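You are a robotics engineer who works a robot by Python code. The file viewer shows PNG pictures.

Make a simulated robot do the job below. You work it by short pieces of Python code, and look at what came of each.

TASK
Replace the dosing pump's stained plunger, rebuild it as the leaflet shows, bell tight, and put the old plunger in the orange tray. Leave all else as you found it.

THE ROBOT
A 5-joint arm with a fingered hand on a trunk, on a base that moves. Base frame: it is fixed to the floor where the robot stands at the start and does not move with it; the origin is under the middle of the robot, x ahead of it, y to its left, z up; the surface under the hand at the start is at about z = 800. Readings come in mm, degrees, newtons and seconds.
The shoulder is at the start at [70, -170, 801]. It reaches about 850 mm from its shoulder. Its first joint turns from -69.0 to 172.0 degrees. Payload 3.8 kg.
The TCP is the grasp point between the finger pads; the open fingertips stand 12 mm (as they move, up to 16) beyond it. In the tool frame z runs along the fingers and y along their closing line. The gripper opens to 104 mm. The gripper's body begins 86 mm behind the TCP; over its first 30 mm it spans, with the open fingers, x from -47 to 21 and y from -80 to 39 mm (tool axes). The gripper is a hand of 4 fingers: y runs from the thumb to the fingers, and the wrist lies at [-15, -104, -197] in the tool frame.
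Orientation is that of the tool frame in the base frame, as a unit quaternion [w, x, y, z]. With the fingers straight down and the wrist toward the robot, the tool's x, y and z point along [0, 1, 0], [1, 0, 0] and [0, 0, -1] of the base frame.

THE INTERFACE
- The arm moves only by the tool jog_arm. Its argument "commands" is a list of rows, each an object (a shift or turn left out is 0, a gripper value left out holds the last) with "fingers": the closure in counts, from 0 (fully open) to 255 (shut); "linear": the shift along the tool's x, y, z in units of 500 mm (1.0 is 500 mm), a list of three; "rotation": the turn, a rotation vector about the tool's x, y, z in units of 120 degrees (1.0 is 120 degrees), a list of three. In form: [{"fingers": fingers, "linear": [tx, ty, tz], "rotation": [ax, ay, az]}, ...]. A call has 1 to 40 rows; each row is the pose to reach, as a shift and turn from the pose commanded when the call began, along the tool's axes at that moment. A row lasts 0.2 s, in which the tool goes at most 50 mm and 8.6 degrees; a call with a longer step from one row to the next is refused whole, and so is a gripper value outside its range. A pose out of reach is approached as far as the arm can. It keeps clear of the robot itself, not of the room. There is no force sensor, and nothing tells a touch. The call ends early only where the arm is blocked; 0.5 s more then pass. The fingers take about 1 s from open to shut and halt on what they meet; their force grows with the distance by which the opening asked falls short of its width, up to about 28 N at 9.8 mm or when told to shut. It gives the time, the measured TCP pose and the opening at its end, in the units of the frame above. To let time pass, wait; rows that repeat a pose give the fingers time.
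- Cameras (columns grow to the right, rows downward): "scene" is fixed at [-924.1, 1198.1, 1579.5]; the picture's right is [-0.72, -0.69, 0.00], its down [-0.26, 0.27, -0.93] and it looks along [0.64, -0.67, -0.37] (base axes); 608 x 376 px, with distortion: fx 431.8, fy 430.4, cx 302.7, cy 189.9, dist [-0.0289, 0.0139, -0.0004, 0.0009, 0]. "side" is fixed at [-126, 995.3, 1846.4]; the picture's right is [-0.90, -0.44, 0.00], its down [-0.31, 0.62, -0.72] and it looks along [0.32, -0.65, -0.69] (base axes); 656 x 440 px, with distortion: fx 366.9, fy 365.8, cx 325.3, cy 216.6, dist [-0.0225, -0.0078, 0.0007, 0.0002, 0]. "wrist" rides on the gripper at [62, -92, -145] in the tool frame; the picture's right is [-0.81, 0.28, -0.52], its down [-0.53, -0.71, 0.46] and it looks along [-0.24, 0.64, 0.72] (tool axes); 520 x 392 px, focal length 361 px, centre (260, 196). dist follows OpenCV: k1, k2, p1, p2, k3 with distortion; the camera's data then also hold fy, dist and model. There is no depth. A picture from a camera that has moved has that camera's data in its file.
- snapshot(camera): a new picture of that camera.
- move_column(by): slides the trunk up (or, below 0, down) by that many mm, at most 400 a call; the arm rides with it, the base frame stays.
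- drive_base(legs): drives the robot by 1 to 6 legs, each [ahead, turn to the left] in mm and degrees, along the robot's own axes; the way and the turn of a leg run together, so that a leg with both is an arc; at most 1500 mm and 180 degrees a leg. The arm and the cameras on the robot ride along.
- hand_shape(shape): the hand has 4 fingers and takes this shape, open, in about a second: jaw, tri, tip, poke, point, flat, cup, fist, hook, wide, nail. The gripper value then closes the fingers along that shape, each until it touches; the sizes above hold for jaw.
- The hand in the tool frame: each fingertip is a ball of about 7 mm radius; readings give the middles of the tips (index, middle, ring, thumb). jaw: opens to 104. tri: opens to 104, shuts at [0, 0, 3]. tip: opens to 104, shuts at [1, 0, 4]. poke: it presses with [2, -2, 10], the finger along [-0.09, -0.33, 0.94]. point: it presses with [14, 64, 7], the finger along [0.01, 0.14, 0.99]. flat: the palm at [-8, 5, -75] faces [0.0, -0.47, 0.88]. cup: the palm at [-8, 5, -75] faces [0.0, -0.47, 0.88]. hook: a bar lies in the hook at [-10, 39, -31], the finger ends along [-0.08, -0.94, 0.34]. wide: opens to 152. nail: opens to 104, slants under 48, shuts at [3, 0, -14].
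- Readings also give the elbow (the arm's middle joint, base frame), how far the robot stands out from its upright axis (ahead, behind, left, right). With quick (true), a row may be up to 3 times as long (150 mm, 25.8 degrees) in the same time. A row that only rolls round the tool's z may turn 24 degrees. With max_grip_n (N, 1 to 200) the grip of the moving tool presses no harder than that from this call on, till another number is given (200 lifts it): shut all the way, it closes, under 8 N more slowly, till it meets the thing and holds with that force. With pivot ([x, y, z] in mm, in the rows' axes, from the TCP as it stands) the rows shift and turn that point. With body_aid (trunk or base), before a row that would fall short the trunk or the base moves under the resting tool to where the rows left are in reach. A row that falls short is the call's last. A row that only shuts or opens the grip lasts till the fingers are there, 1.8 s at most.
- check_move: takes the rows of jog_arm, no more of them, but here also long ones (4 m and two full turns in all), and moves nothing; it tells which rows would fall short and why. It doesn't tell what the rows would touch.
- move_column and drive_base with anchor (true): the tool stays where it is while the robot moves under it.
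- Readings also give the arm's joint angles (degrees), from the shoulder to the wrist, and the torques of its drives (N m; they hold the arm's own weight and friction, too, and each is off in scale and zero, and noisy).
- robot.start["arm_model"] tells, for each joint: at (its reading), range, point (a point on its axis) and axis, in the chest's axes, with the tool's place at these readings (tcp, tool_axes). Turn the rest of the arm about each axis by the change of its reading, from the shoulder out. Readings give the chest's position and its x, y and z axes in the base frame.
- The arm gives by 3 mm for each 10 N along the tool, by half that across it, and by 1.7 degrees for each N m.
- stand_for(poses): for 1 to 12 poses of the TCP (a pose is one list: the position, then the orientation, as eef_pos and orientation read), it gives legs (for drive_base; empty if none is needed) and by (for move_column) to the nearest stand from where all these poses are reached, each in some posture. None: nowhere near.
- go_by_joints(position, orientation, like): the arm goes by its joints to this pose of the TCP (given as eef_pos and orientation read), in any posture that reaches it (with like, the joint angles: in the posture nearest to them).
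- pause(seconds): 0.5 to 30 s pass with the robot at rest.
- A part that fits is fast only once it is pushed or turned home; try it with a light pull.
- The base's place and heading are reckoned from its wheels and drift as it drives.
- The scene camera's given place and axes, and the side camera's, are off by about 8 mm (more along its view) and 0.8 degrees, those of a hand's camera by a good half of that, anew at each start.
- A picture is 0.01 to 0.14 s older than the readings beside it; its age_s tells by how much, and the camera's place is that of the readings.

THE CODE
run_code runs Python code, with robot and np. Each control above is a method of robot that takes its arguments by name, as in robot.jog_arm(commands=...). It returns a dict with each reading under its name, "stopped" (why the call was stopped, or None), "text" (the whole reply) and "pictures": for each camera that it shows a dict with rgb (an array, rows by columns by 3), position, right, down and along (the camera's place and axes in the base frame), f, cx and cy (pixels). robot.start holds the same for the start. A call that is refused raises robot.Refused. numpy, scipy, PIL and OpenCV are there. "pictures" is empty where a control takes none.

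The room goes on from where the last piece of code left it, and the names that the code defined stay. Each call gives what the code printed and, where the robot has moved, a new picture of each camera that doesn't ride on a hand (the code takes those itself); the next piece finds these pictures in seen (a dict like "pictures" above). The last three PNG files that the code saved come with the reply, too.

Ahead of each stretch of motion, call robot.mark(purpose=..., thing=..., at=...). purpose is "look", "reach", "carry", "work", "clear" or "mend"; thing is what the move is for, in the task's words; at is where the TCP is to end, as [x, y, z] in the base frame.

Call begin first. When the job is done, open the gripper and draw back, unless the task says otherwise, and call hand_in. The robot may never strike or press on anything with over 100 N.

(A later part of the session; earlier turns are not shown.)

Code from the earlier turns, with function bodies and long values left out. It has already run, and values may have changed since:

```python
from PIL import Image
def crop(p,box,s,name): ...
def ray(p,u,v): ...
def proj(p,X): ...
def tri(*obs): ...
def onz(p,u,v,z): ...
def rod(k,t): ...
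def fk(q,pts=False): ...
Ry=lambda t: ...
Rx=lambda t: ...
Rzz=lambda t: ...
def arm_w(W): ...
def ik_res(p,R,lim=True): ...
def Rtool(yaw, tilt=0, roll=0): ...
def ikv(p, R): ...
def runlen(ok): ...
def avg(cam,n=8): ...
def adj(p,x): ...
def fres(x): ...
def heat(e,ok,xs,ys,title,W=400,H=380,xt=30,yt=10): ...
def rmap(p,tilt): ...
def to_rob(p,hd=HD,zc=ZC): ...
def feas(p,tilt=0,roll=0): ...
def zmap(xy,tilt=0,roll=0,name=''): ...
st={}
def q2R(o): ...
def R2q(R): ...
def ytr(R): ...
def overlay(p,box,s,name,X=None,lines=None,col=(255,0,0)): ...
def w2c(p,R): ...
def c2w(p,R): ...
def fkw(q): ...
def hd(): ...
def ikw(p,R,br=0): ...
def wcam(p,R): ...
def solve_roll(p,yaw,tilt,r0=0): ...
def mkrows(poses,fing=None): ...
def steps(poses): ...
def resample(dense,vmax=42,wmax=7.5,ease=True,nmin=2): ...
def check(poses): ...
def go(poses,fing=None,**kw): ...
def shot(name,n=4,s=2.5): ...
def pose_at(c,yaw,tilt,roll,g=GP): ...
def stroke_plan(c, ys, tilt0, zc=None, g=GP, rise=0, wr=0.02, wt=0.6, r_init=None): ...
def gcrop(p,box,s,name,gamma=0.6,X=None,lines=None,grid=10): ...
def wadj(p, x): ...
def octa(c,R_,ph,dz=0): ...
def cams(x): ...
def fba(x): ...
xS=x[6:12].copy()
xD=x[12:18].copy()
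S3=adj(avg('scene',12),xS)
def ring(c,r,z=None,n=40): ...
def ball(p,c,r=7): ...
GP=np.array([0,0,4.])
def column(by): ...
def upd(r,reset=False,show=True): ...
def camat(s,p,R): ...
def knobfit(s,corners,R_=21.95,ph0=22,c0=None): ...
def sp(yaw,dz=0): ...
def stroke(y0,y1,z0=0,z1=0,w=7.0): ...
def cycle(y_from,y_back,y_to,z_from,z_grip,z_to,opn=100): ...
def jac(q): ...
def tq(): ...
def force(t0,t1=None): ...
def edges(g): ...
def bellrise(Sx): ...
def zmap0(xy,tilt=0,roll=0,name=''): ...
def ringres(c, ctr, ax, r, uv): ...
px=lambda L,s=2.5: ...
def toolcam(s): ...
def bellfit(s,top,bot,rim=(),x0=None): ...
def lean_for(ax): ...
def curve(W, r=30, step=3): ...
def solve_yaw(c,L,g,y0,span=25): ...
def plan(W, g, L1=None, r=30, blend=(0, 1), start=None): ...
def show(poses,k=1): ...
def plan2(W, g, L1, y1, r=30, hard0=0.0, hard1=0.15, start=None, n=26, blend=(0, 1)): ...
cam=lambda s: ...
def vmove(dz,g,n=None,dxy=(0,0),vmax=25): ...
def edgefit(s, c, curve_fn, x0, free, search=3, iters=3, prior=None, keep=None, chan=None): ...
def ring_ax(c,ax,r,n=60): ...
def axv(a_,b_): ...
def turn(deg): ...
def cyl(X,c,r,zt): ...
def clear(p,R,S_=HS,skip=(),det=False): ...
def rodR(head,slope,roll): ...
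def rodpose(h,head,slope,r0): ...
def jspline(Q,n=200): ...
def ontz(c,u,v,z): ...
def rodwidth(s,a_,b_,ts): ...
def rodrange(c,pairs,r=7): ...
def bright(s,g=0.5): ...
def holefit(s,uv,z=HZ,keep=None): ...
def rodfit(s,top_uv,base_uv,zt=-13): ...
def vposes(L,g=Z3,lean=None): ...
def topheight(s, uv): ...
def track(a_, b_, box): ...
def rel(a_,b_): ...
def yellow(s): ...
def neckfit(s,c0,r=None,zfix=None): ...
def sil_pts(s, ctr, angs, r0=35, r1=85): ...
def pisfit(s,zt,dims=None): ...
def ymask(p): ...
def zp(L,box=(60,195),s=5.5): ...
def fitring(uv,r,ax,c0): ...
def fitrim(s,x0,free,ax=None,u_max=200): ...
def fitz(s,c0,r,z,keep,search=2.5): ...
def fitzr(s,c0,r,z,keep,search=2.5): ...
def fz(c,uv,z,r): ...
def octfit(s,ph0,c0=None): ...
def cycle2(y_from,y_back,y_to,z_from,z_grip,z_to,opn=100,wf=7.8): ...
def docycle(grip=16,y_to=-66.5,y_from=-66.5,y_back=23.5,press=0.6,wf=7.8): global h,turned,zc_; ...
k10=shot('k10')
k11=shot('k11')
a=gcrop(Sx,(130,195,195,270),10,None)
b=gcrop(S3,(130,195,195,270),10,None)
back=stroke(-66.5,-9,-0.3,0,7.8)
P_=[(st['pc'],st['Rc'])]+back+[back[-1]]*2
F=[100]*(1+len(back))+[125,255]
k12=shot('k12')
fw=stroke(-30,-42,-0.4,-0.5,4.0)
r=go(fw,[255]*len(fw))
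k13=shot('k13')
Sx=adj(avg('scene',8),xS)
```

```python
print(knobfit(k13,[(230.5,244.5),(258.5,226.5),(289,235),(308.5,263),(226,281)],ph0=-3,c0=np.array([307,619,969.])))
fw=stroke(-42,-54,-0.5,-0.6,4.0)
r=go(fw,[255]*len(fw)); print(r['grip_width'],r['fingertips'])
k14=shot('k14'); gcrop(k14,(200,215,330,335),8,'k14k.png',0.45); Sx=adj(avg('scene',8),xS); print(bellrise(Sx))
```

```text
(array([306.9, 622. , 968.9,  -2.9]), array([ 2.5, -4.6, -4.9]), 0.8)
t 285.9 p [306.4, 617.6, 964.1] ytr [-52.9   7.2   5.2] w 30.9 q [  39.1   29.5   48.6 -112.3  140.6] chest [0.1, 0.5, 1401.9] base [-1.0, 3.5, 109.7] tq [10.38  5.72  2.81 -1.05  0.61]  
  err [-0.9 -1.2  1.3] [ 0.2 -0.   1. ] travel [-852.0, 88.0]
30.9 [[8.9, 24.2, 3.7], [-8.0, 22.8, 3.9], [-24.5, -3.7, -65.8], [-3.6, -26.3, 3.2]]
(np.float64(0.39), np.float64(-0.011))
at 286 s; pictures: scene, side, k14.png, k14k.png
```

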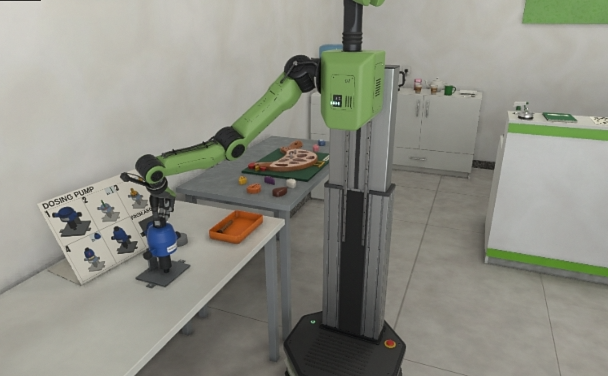

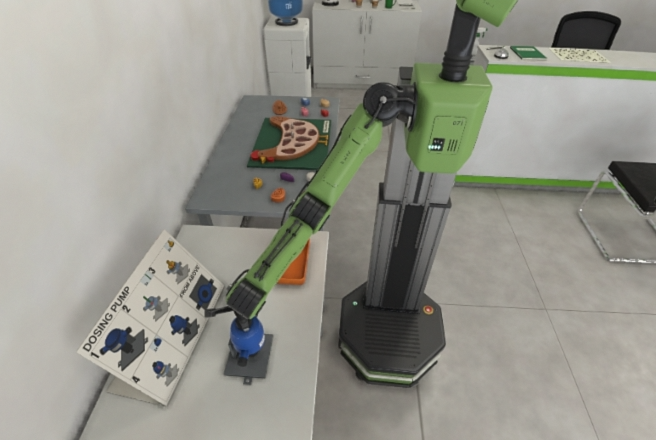

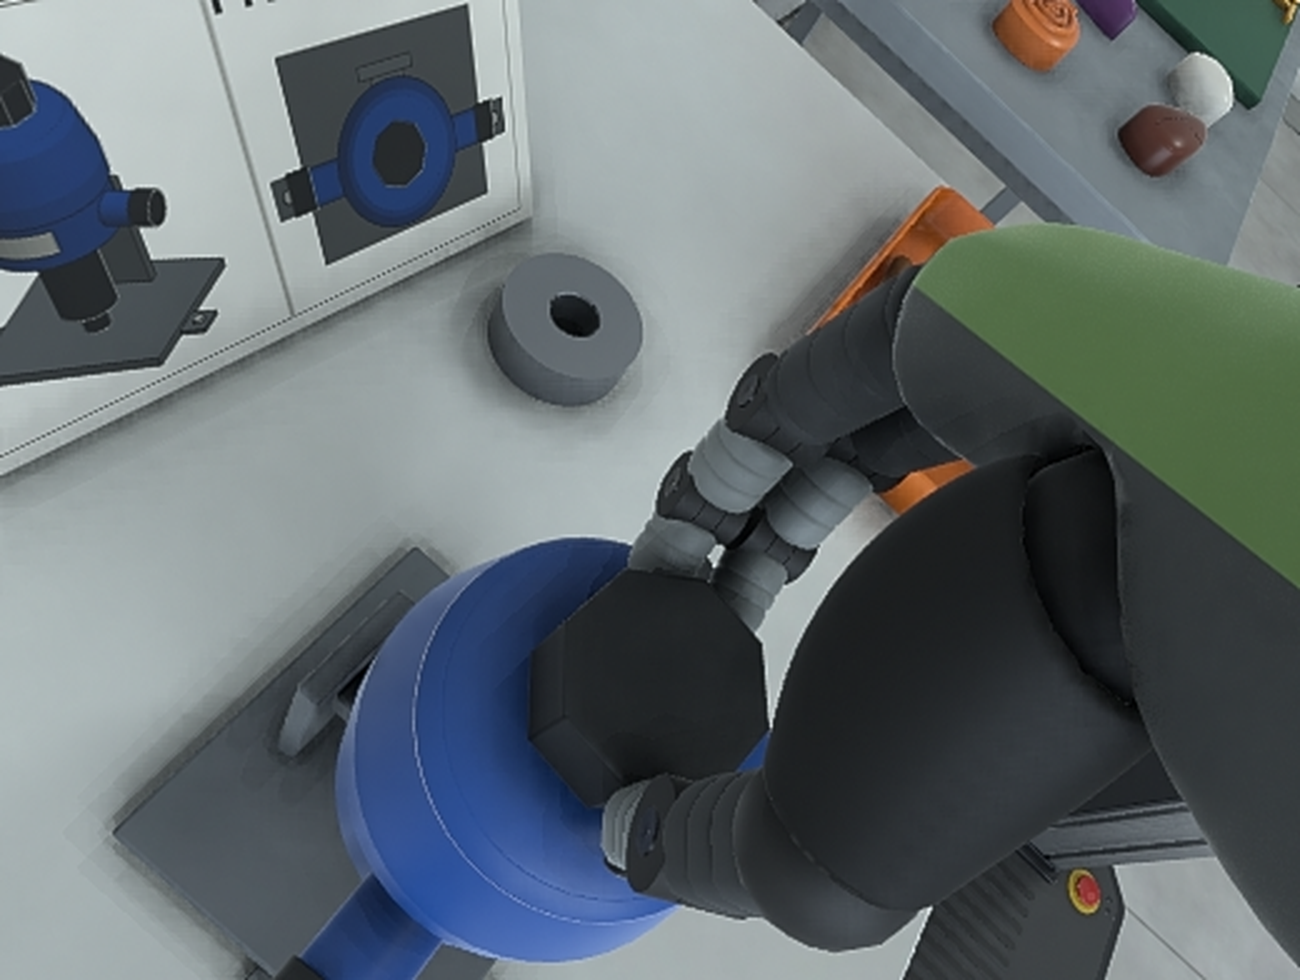

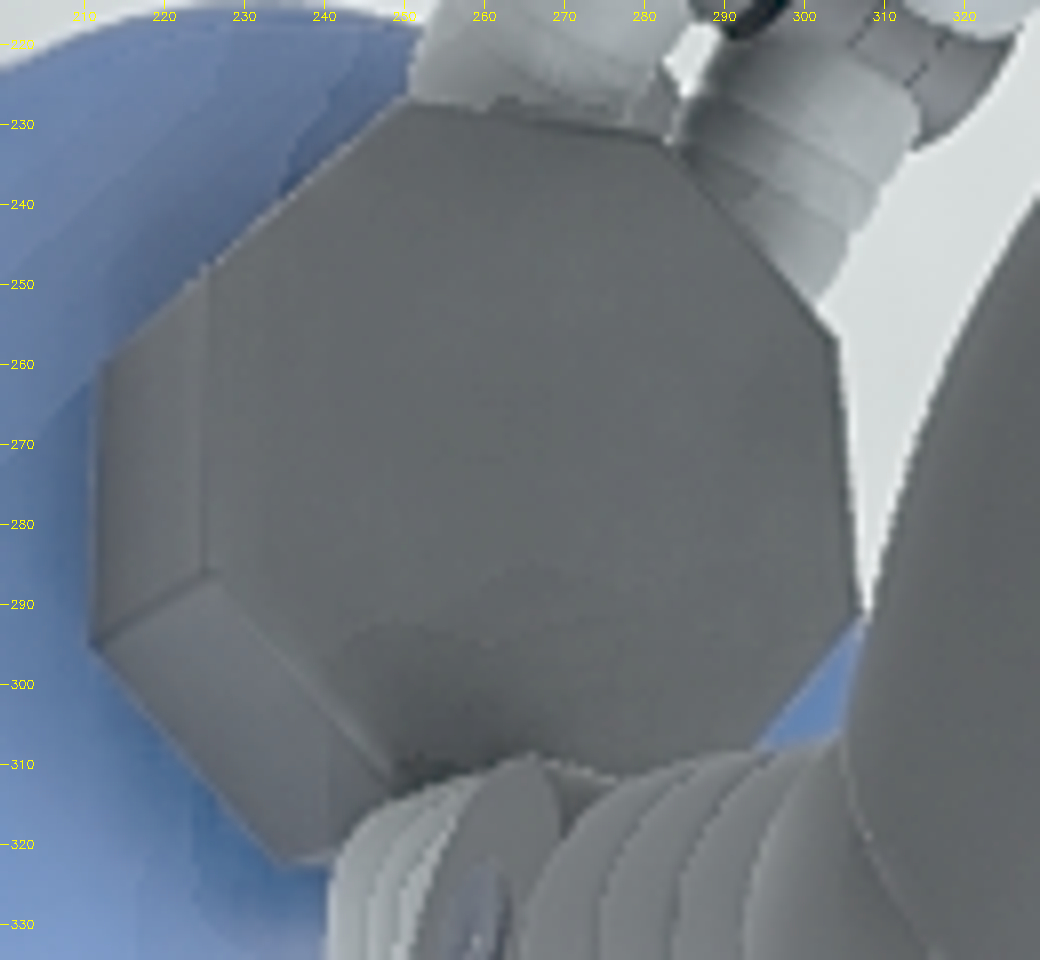

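```python
print(knobfit(k14,[(225.5,248),(251,226.5),(283,232),(304,257),(307,291),(225,286)],ph0=-7,c0=np.array([307,619,969.])))
fw=stroke(-54,-60,-0.6,-0.6,3.0)
r=go(fw,[255]*len(fw)); print(r['grip_width'],r['fingertips'])
k15=shot('k15'); gcrop(k15,(200,215,330,335),8,'k15k.png',0.45); Sx=adj(avg('scene',8),xS); print(bellrise(Sx))
```

```text
(array([306.7, 622.3, 968.9,  -8.1]), array([ 3.4, -4.1, -4. ]), 1.1)
t 287.0 p [305.6, 616.3, 964.1] ytr [-58.4   6.9   6.5] w 30.3 q [  40.8   29.1   45.6 -112.5  146.3] chest [-1.3, -0.8, 1400.1] base [-1.0, 3.5, 109.7] tq [10.39  7.17  3.02 -0.68  0.85]  
  err [-1.6 -2.5  1.4] [ 0.1 -0.1  1.6] travel [-852.0, 88.0]
30.3 [[9.9, 23.8, 4.5], [-9.5, 22.7, 4.0], [-24.5, -3.7, -65.8], [-3.6, -26.4, 3.0]]
(np.float64(0.09), np.float64(-0.03))
at 287 s; pictures: scene, side, k15.png, k15k.png
```

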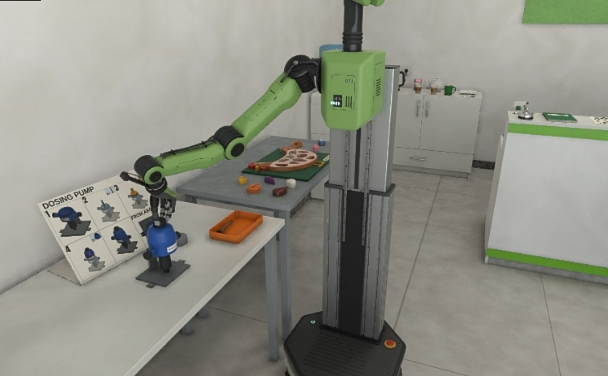

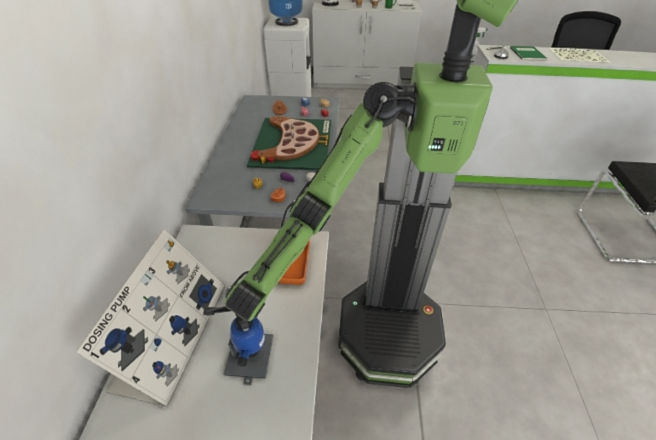

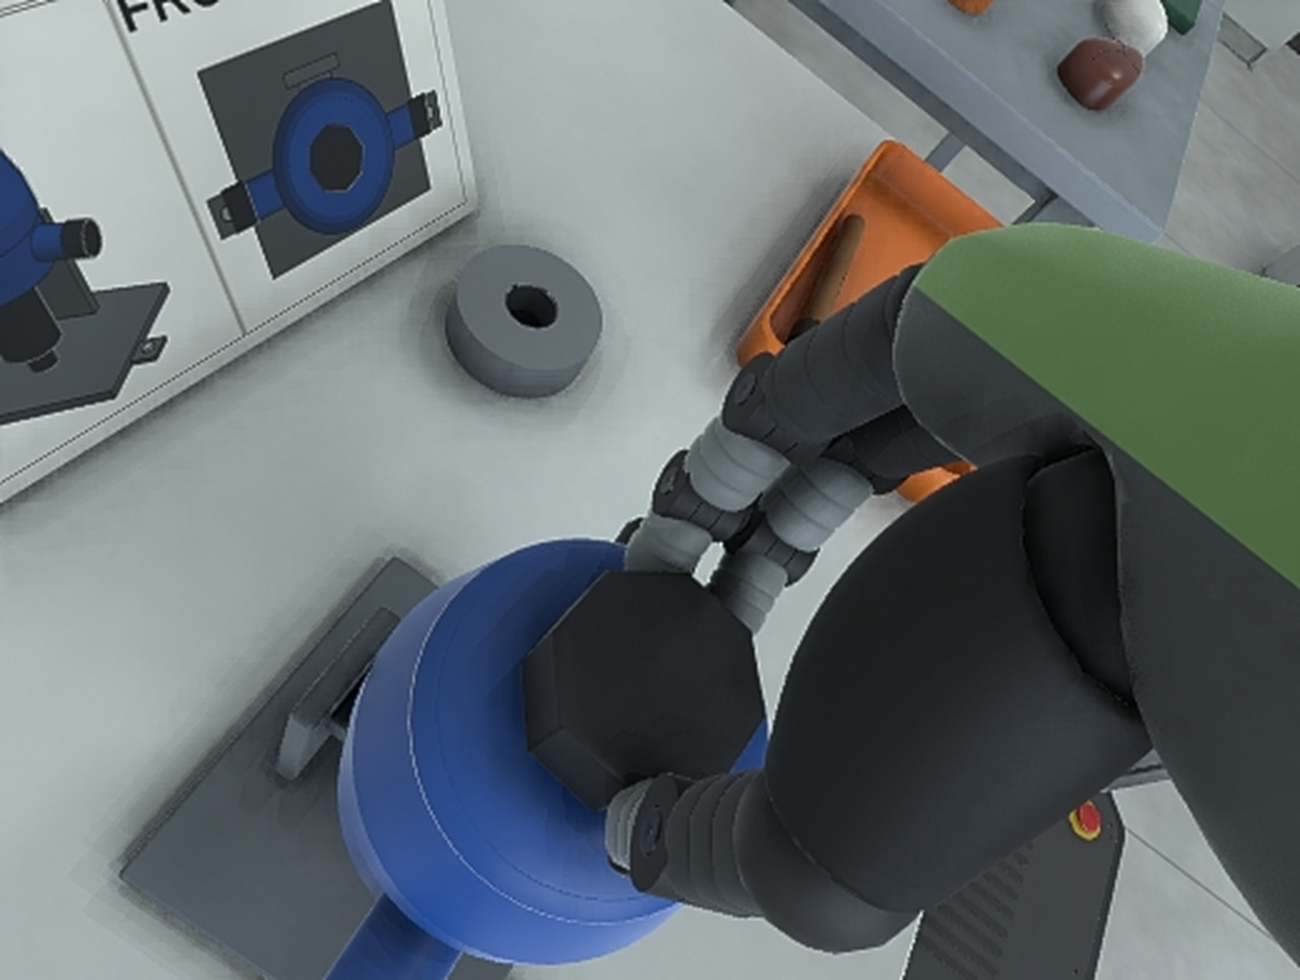

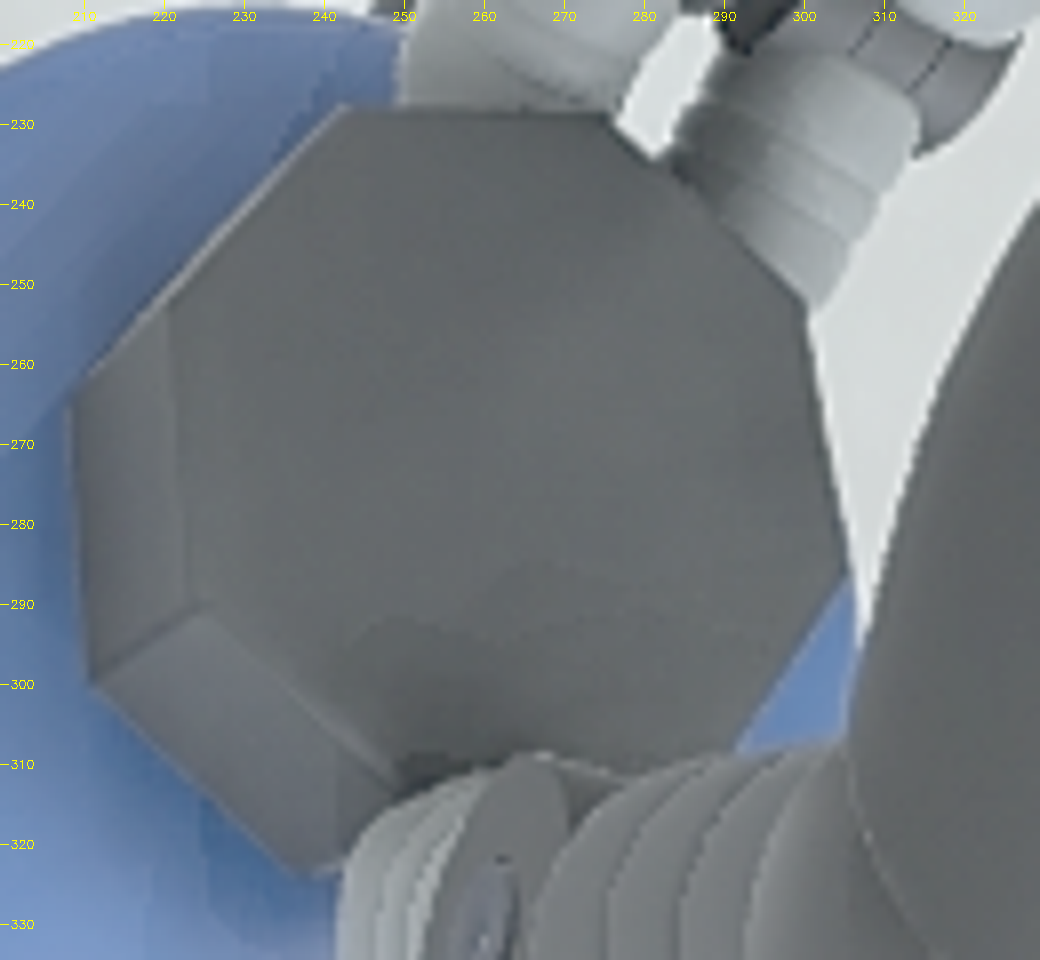

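```python
print(knobfit(k15,[(220.5,252),(243,228),(275.5,229),(300,252.5),(305.5,286.5),(223,290.5)],ph0=-7,c0=np.array([307,619,969.])))
c1=st['pc']+st['Rc']@GP; L1=Rzz(-np.radians(ytr(st['Rc'])[0]))@st['Rc']
dR=plan2([c1+[0,0,60],(280,560,1075)],GP,Rtool(0,7,3),-60,r=35,hard0=0.0,hard1=0.01)
PR=resample(dR,vmax=30)
for p,R in PR: print((p+R@GP).round(0),np.round(ytr(R),1))
print(check(PR))
```

```text
(array([307.2, 622.4, 969.3,  -8. ]), array([ 5.1, -5. , -4.1]), 0.5)
max e 1.5 max lean 28.5 ok False yaw [-60.    2.5]
[307. 619. 962.] [-62.5   6.3   5.7]
[307. 619. 971.] [-67.6   5.1   3.7]
[307. 619. 986.] [-67.6   4.7  -2.6]
[307. 619. 993.] [-63.    5.7  -7.7]
[307. 618. 998.] [-57.6   7.1 -11.8]
[ 306.  618. 1002.] [-52.1   8.8 -15.5]
[ 306.  617. 1006.] [-46.5  10.8 -18.9]
[ 306.  616. 1010.] [-40.7  12.8 -21.8]
[ 305.  615. 1012.] [-33.6  13.4 -22.3]
[ 305.  614. 1014.] [-26.5  13.9 -22.8]
[ 304.  613. 1016.] [-19.   13.9 -21.7]
[ 304.  613. 1018.] [-11.5  13.7 -20.2]
[ 304.  612. 1019.] [ -4.1  13.4 -18.6]
[ 303.  611. 1021.] [  3.2  12.1 -16.4]
[ 303.  610. 1023.] [ 10.3  10.3 -13.9]
[ 302.  608. 1027.] [ 16.2   7.4 -10.3]
[ 301.  605. 1031.] [18.2  3.4 -4.8]
[ 299.  600. 1036.] [15.3  0.9  1.3]
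[ 296.  595. 1042.] [11.3 -0.4  7.2]
[ 291.  583. 1053.] [11.5 -2.3 12.8]
[ 287.  576. 1060.] [18.1 -5.2 13.2]
[ 283.  567. 1069.] [21.7 -6.2 10.3]
[ 282.  563. 1072.] [16.  -3.3  7.4]
[ 281.  562. 1073.] [ 9.6 -0.7  5.2]
[ 280.  561. 1074.] [4.8 1.3 3.7]
[ 280.  560. 1075.] [2.5 2.2 3. ]
would fall short: row 12, 13, 14, 15, 16, 17, 18, 19, 20, 21, 22, 23, 24, 25, 26 (row 12: joint 4 at its end (1 is at the shoulder); short by 5.0 mm and 8.0 degrees; no clear posture reaches the last pose from here; with body_aid the robot looks for a place from which the rows are in reach)
at 287 s; pictures: scene, side
```

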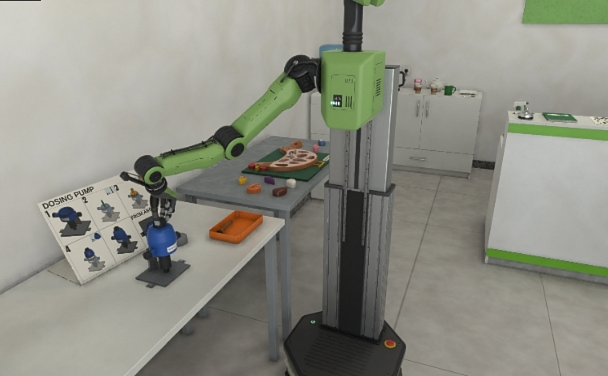

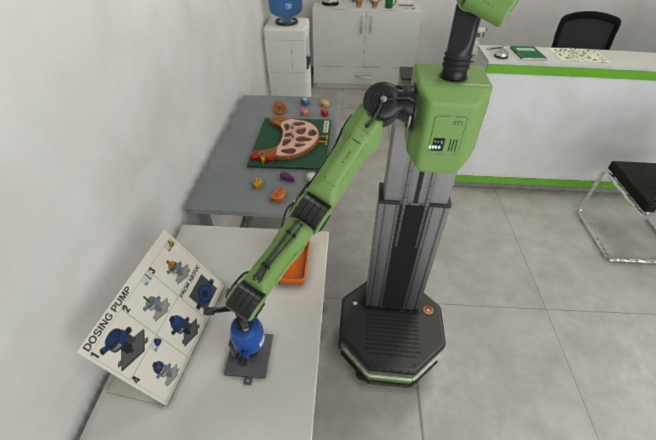

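```python
robot.mark(purpose='clear',thing='bell',at=[255,500,1040])
r=go([(st['pc'],st['Rc'])],[70]); print(r['grip_width'])
r=column(84); k16=shot('k16')
c1=st['pc']+st['Rc']@GP
best=None
for tgt,L in [((255,500,1035),Rtool(0,4,4)),((255,500,1035),Rtool(0,0,0))]:
    dR=plan2([tgt],GP,L,-60,r=35,hard0=0.0,hard1=0.0)
    PR=resample(dR,vmax=35)
    for p,R in PR: print((p+R@GP).round(0),np.round(ytr(R),1),clear(p,R,skip=('bell','knob')))
    print(check(PR)); break
```

```text
t 288.4 p [306.1, 618.8, 962.6] ytr [-59.8   6.9   6.4] w 73.8 q [  41.8   29.2   43.8 -112.   147.2] chest [1.0, 0.3, 1401.1] base [-1.0, 3.5, 109.6] tq [12.91  5.2   4.21 -0.4  -0.06]  
  err [-1.1  0.  -0.1] [ 0.  -0.   0.2] travel [-852.0, 88.0]
73.8
t 290.0 p [308.1, 617.5, 1046.4] ytr [-59.8   6.9   6.4] w 73.8 q [  41.8   29.1   43.7 -111.9  147.2] chest [0.9, -0.8, 1483.5] base [-1.0, 3.5, 109.7] tq [12.75  5.47  4.66 -0.48 -0.06]  
  err [ 0.9 -1.3 -0.3] travel [-936.0, 4.0]
max e 0.02 max lean 1.5 ok True yaw [-60.   15.7]
[ 307.  619. 1043.] [-57.6   7.    6.4] (100.5, 'rod')
[ 306.  617. 1043.] [-52.5   7.4   6.5] (100.4, 'rod')
[ 305.  615. 1042.] [-45.7   7.8   6.6] (100.3, 'rod')
[ 304.  612. 1042.] [-38.9   8.1   6.7] (100.3, 'rod')
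[ 303.  609. 1042.] [-32.    8.1   6.8] (100.4, 'rod')
[ 301.  605. 1042.] [-25.2   7.8   6.8] (100.6, 'rod')
[ 299.  600. 1042.] [-18.4   7.3   6.7] (101.1, 'rod')
[ 295.  592. 1041.] [-11.7   6.6   6.4] (101.1, 'rod')
[ 289.  578. 1040.] [-5.1  5.6  5.8] (101.7, 'rod')
[ 278.  553. 1038.] [1.6 4.7 4.9] (106.3, 'rod')
[ 267.  527. 1037.] [8.3 4.2 4.3] (116.4, 'rod')
[ 259.  509. 1036.] [13.3  4.   4. ] (126.1, 'rod')
[ 255.  500. 1035.] [15.7  4.   4. ] (131.3, 'rod')
every row is in reach
at 290 s; pictures: scene, side, k16.png
```

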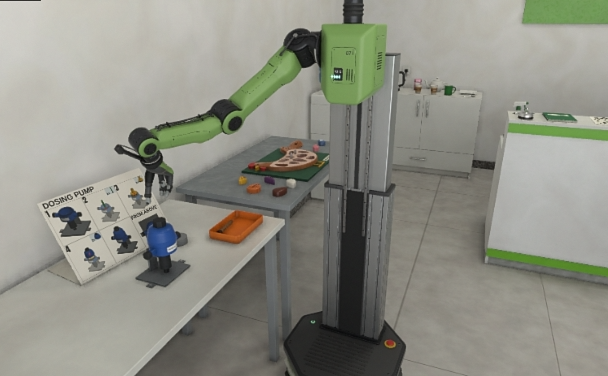

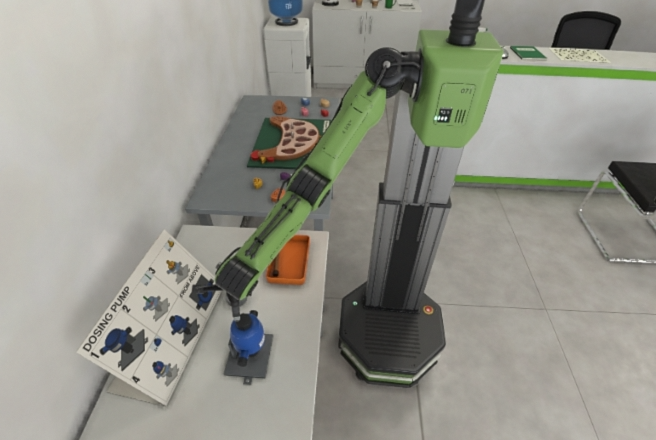

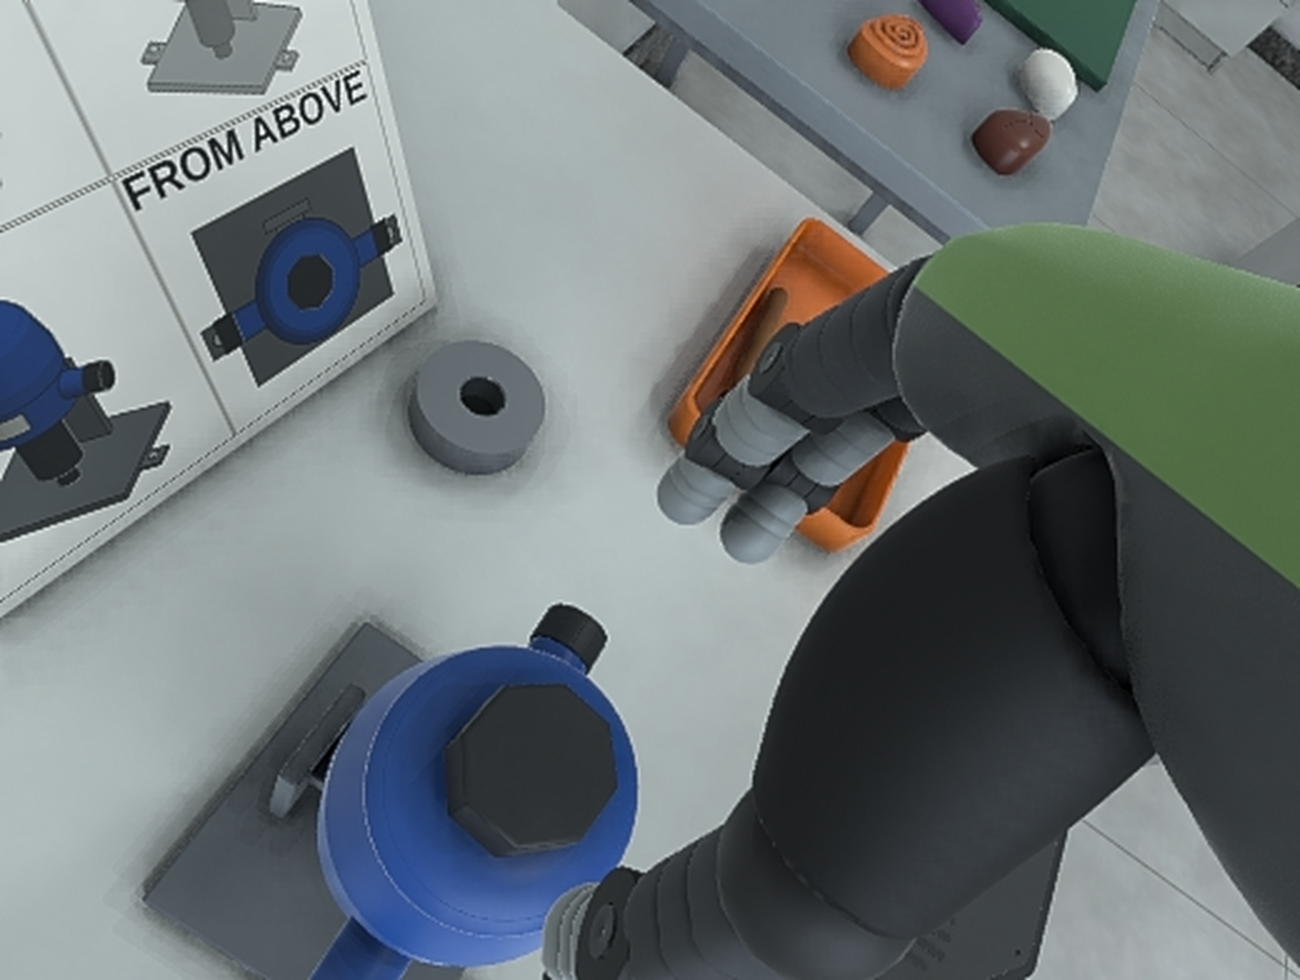

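```python
r=go(PR,[70]*len(PR)); k17=shot('k17')
Sx=adj(avg('scene',12),xS); Dx=adj(avg('side',12),xD); print(bellrise(Sx))
s0=robot.start['pictures']
a=gcrop(Sx,(20,160,290,300),4,None,0.8); b=gcrop(s0['scene'],(20,160,290,300),4,None,0.8); Image.fromarray(np.vstack([a,b])).save('cmpS.png')
a=gcrop(Dx,(170,90,340,390),3.5,None,0.8); b=gcrop(s0['side'],(170,90,340,390),3.5,None,0.8); Image.fromarray(np.hstack([a,b])).save('cmpD.png')
```

```text
t 293.1 p [256.3, 498.2, 1039.8] ytr [16.   4.   3.8] w 73.8 q [  -3.4   33.1  110.5 -106.6   97.1] chest [0.8, -0.9, 1483.5] base [-1.0, 3.5, 109.7] tq [ 5.87  5.55  3.98 -0.06 -0.08]  
  err [ 1.  -1.6  0.8] [-0.2 -0.1  0.3] travel [-936.0, 4.0]
(np.float64(0.7), np.float64(-0.034))
at 293 s; pictures: scene, side, k17.png, cmpS.png, cmpD.png
```

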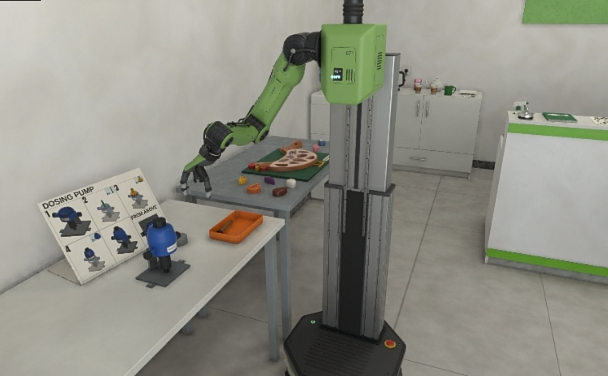

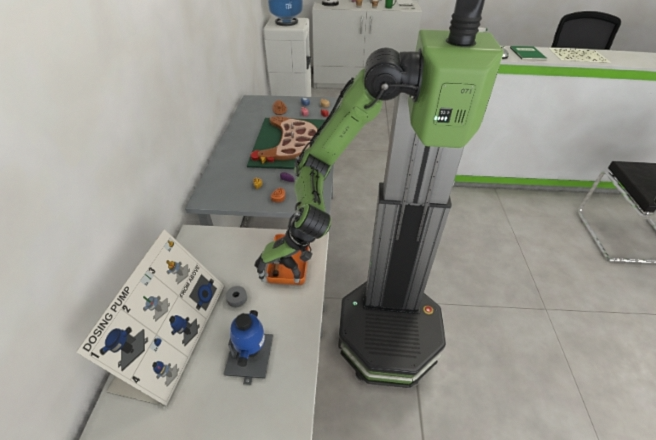

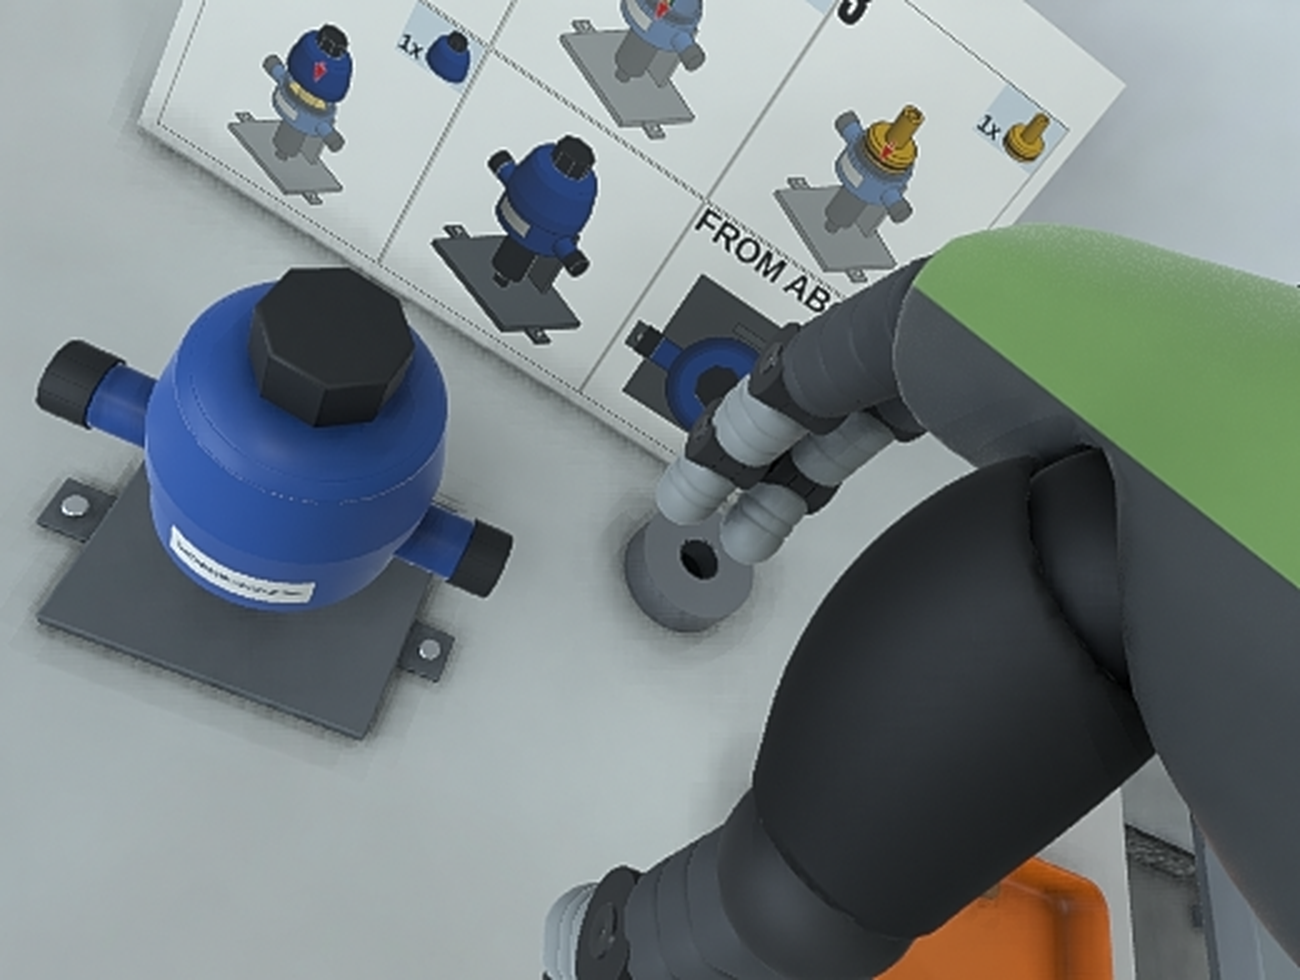

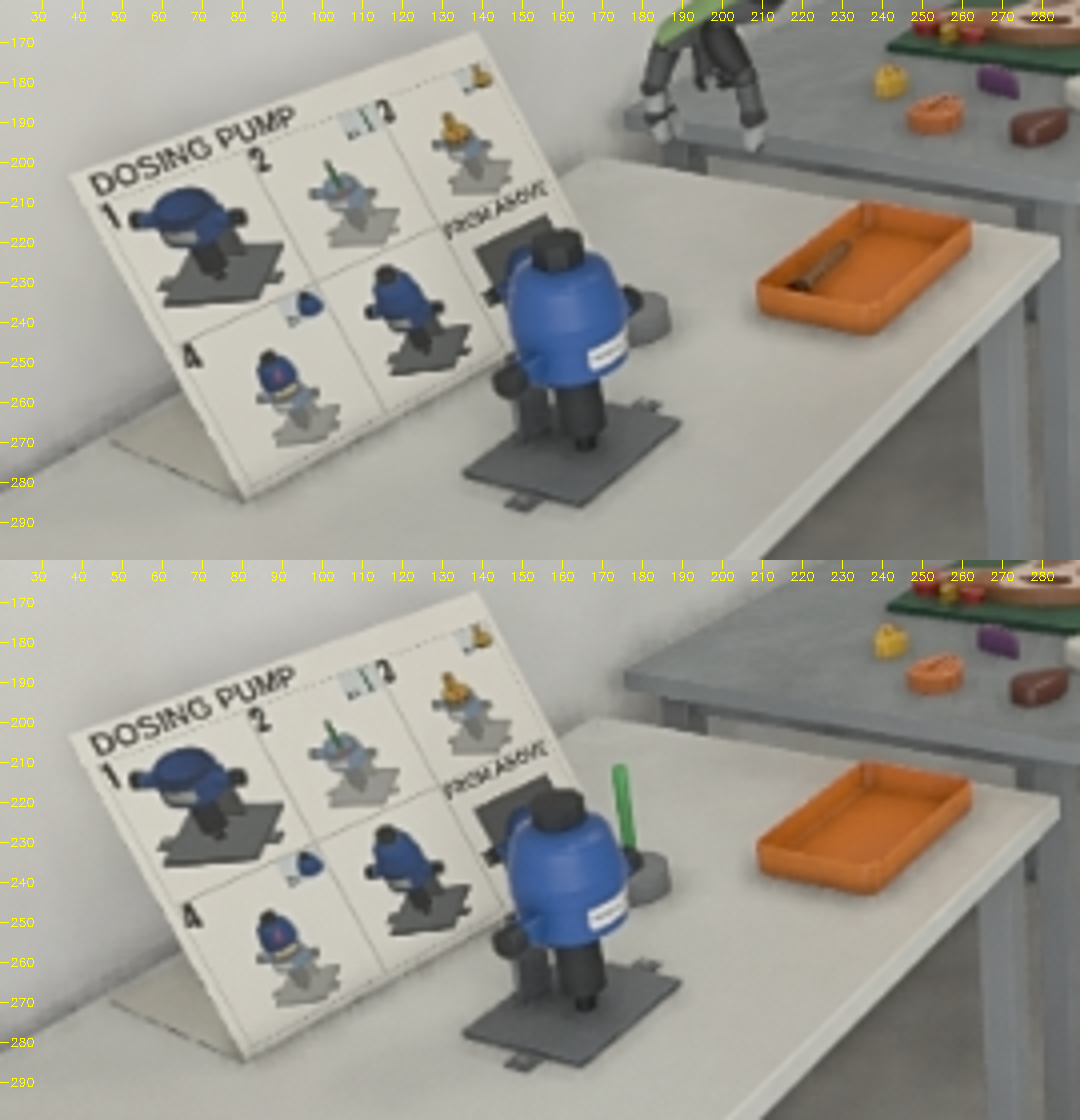

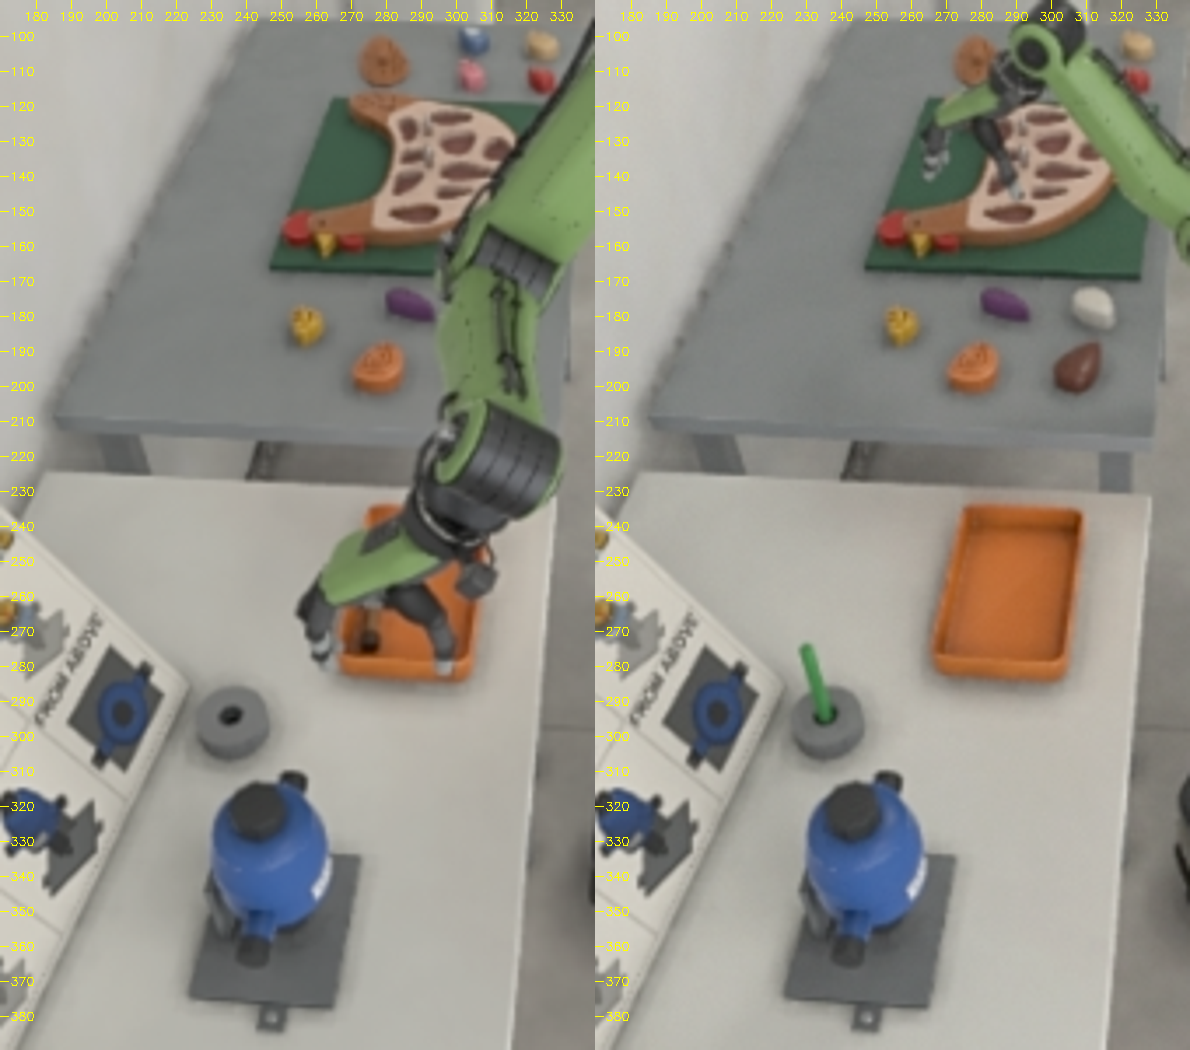

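Request:
hand_in()

```text
Handed in.
```

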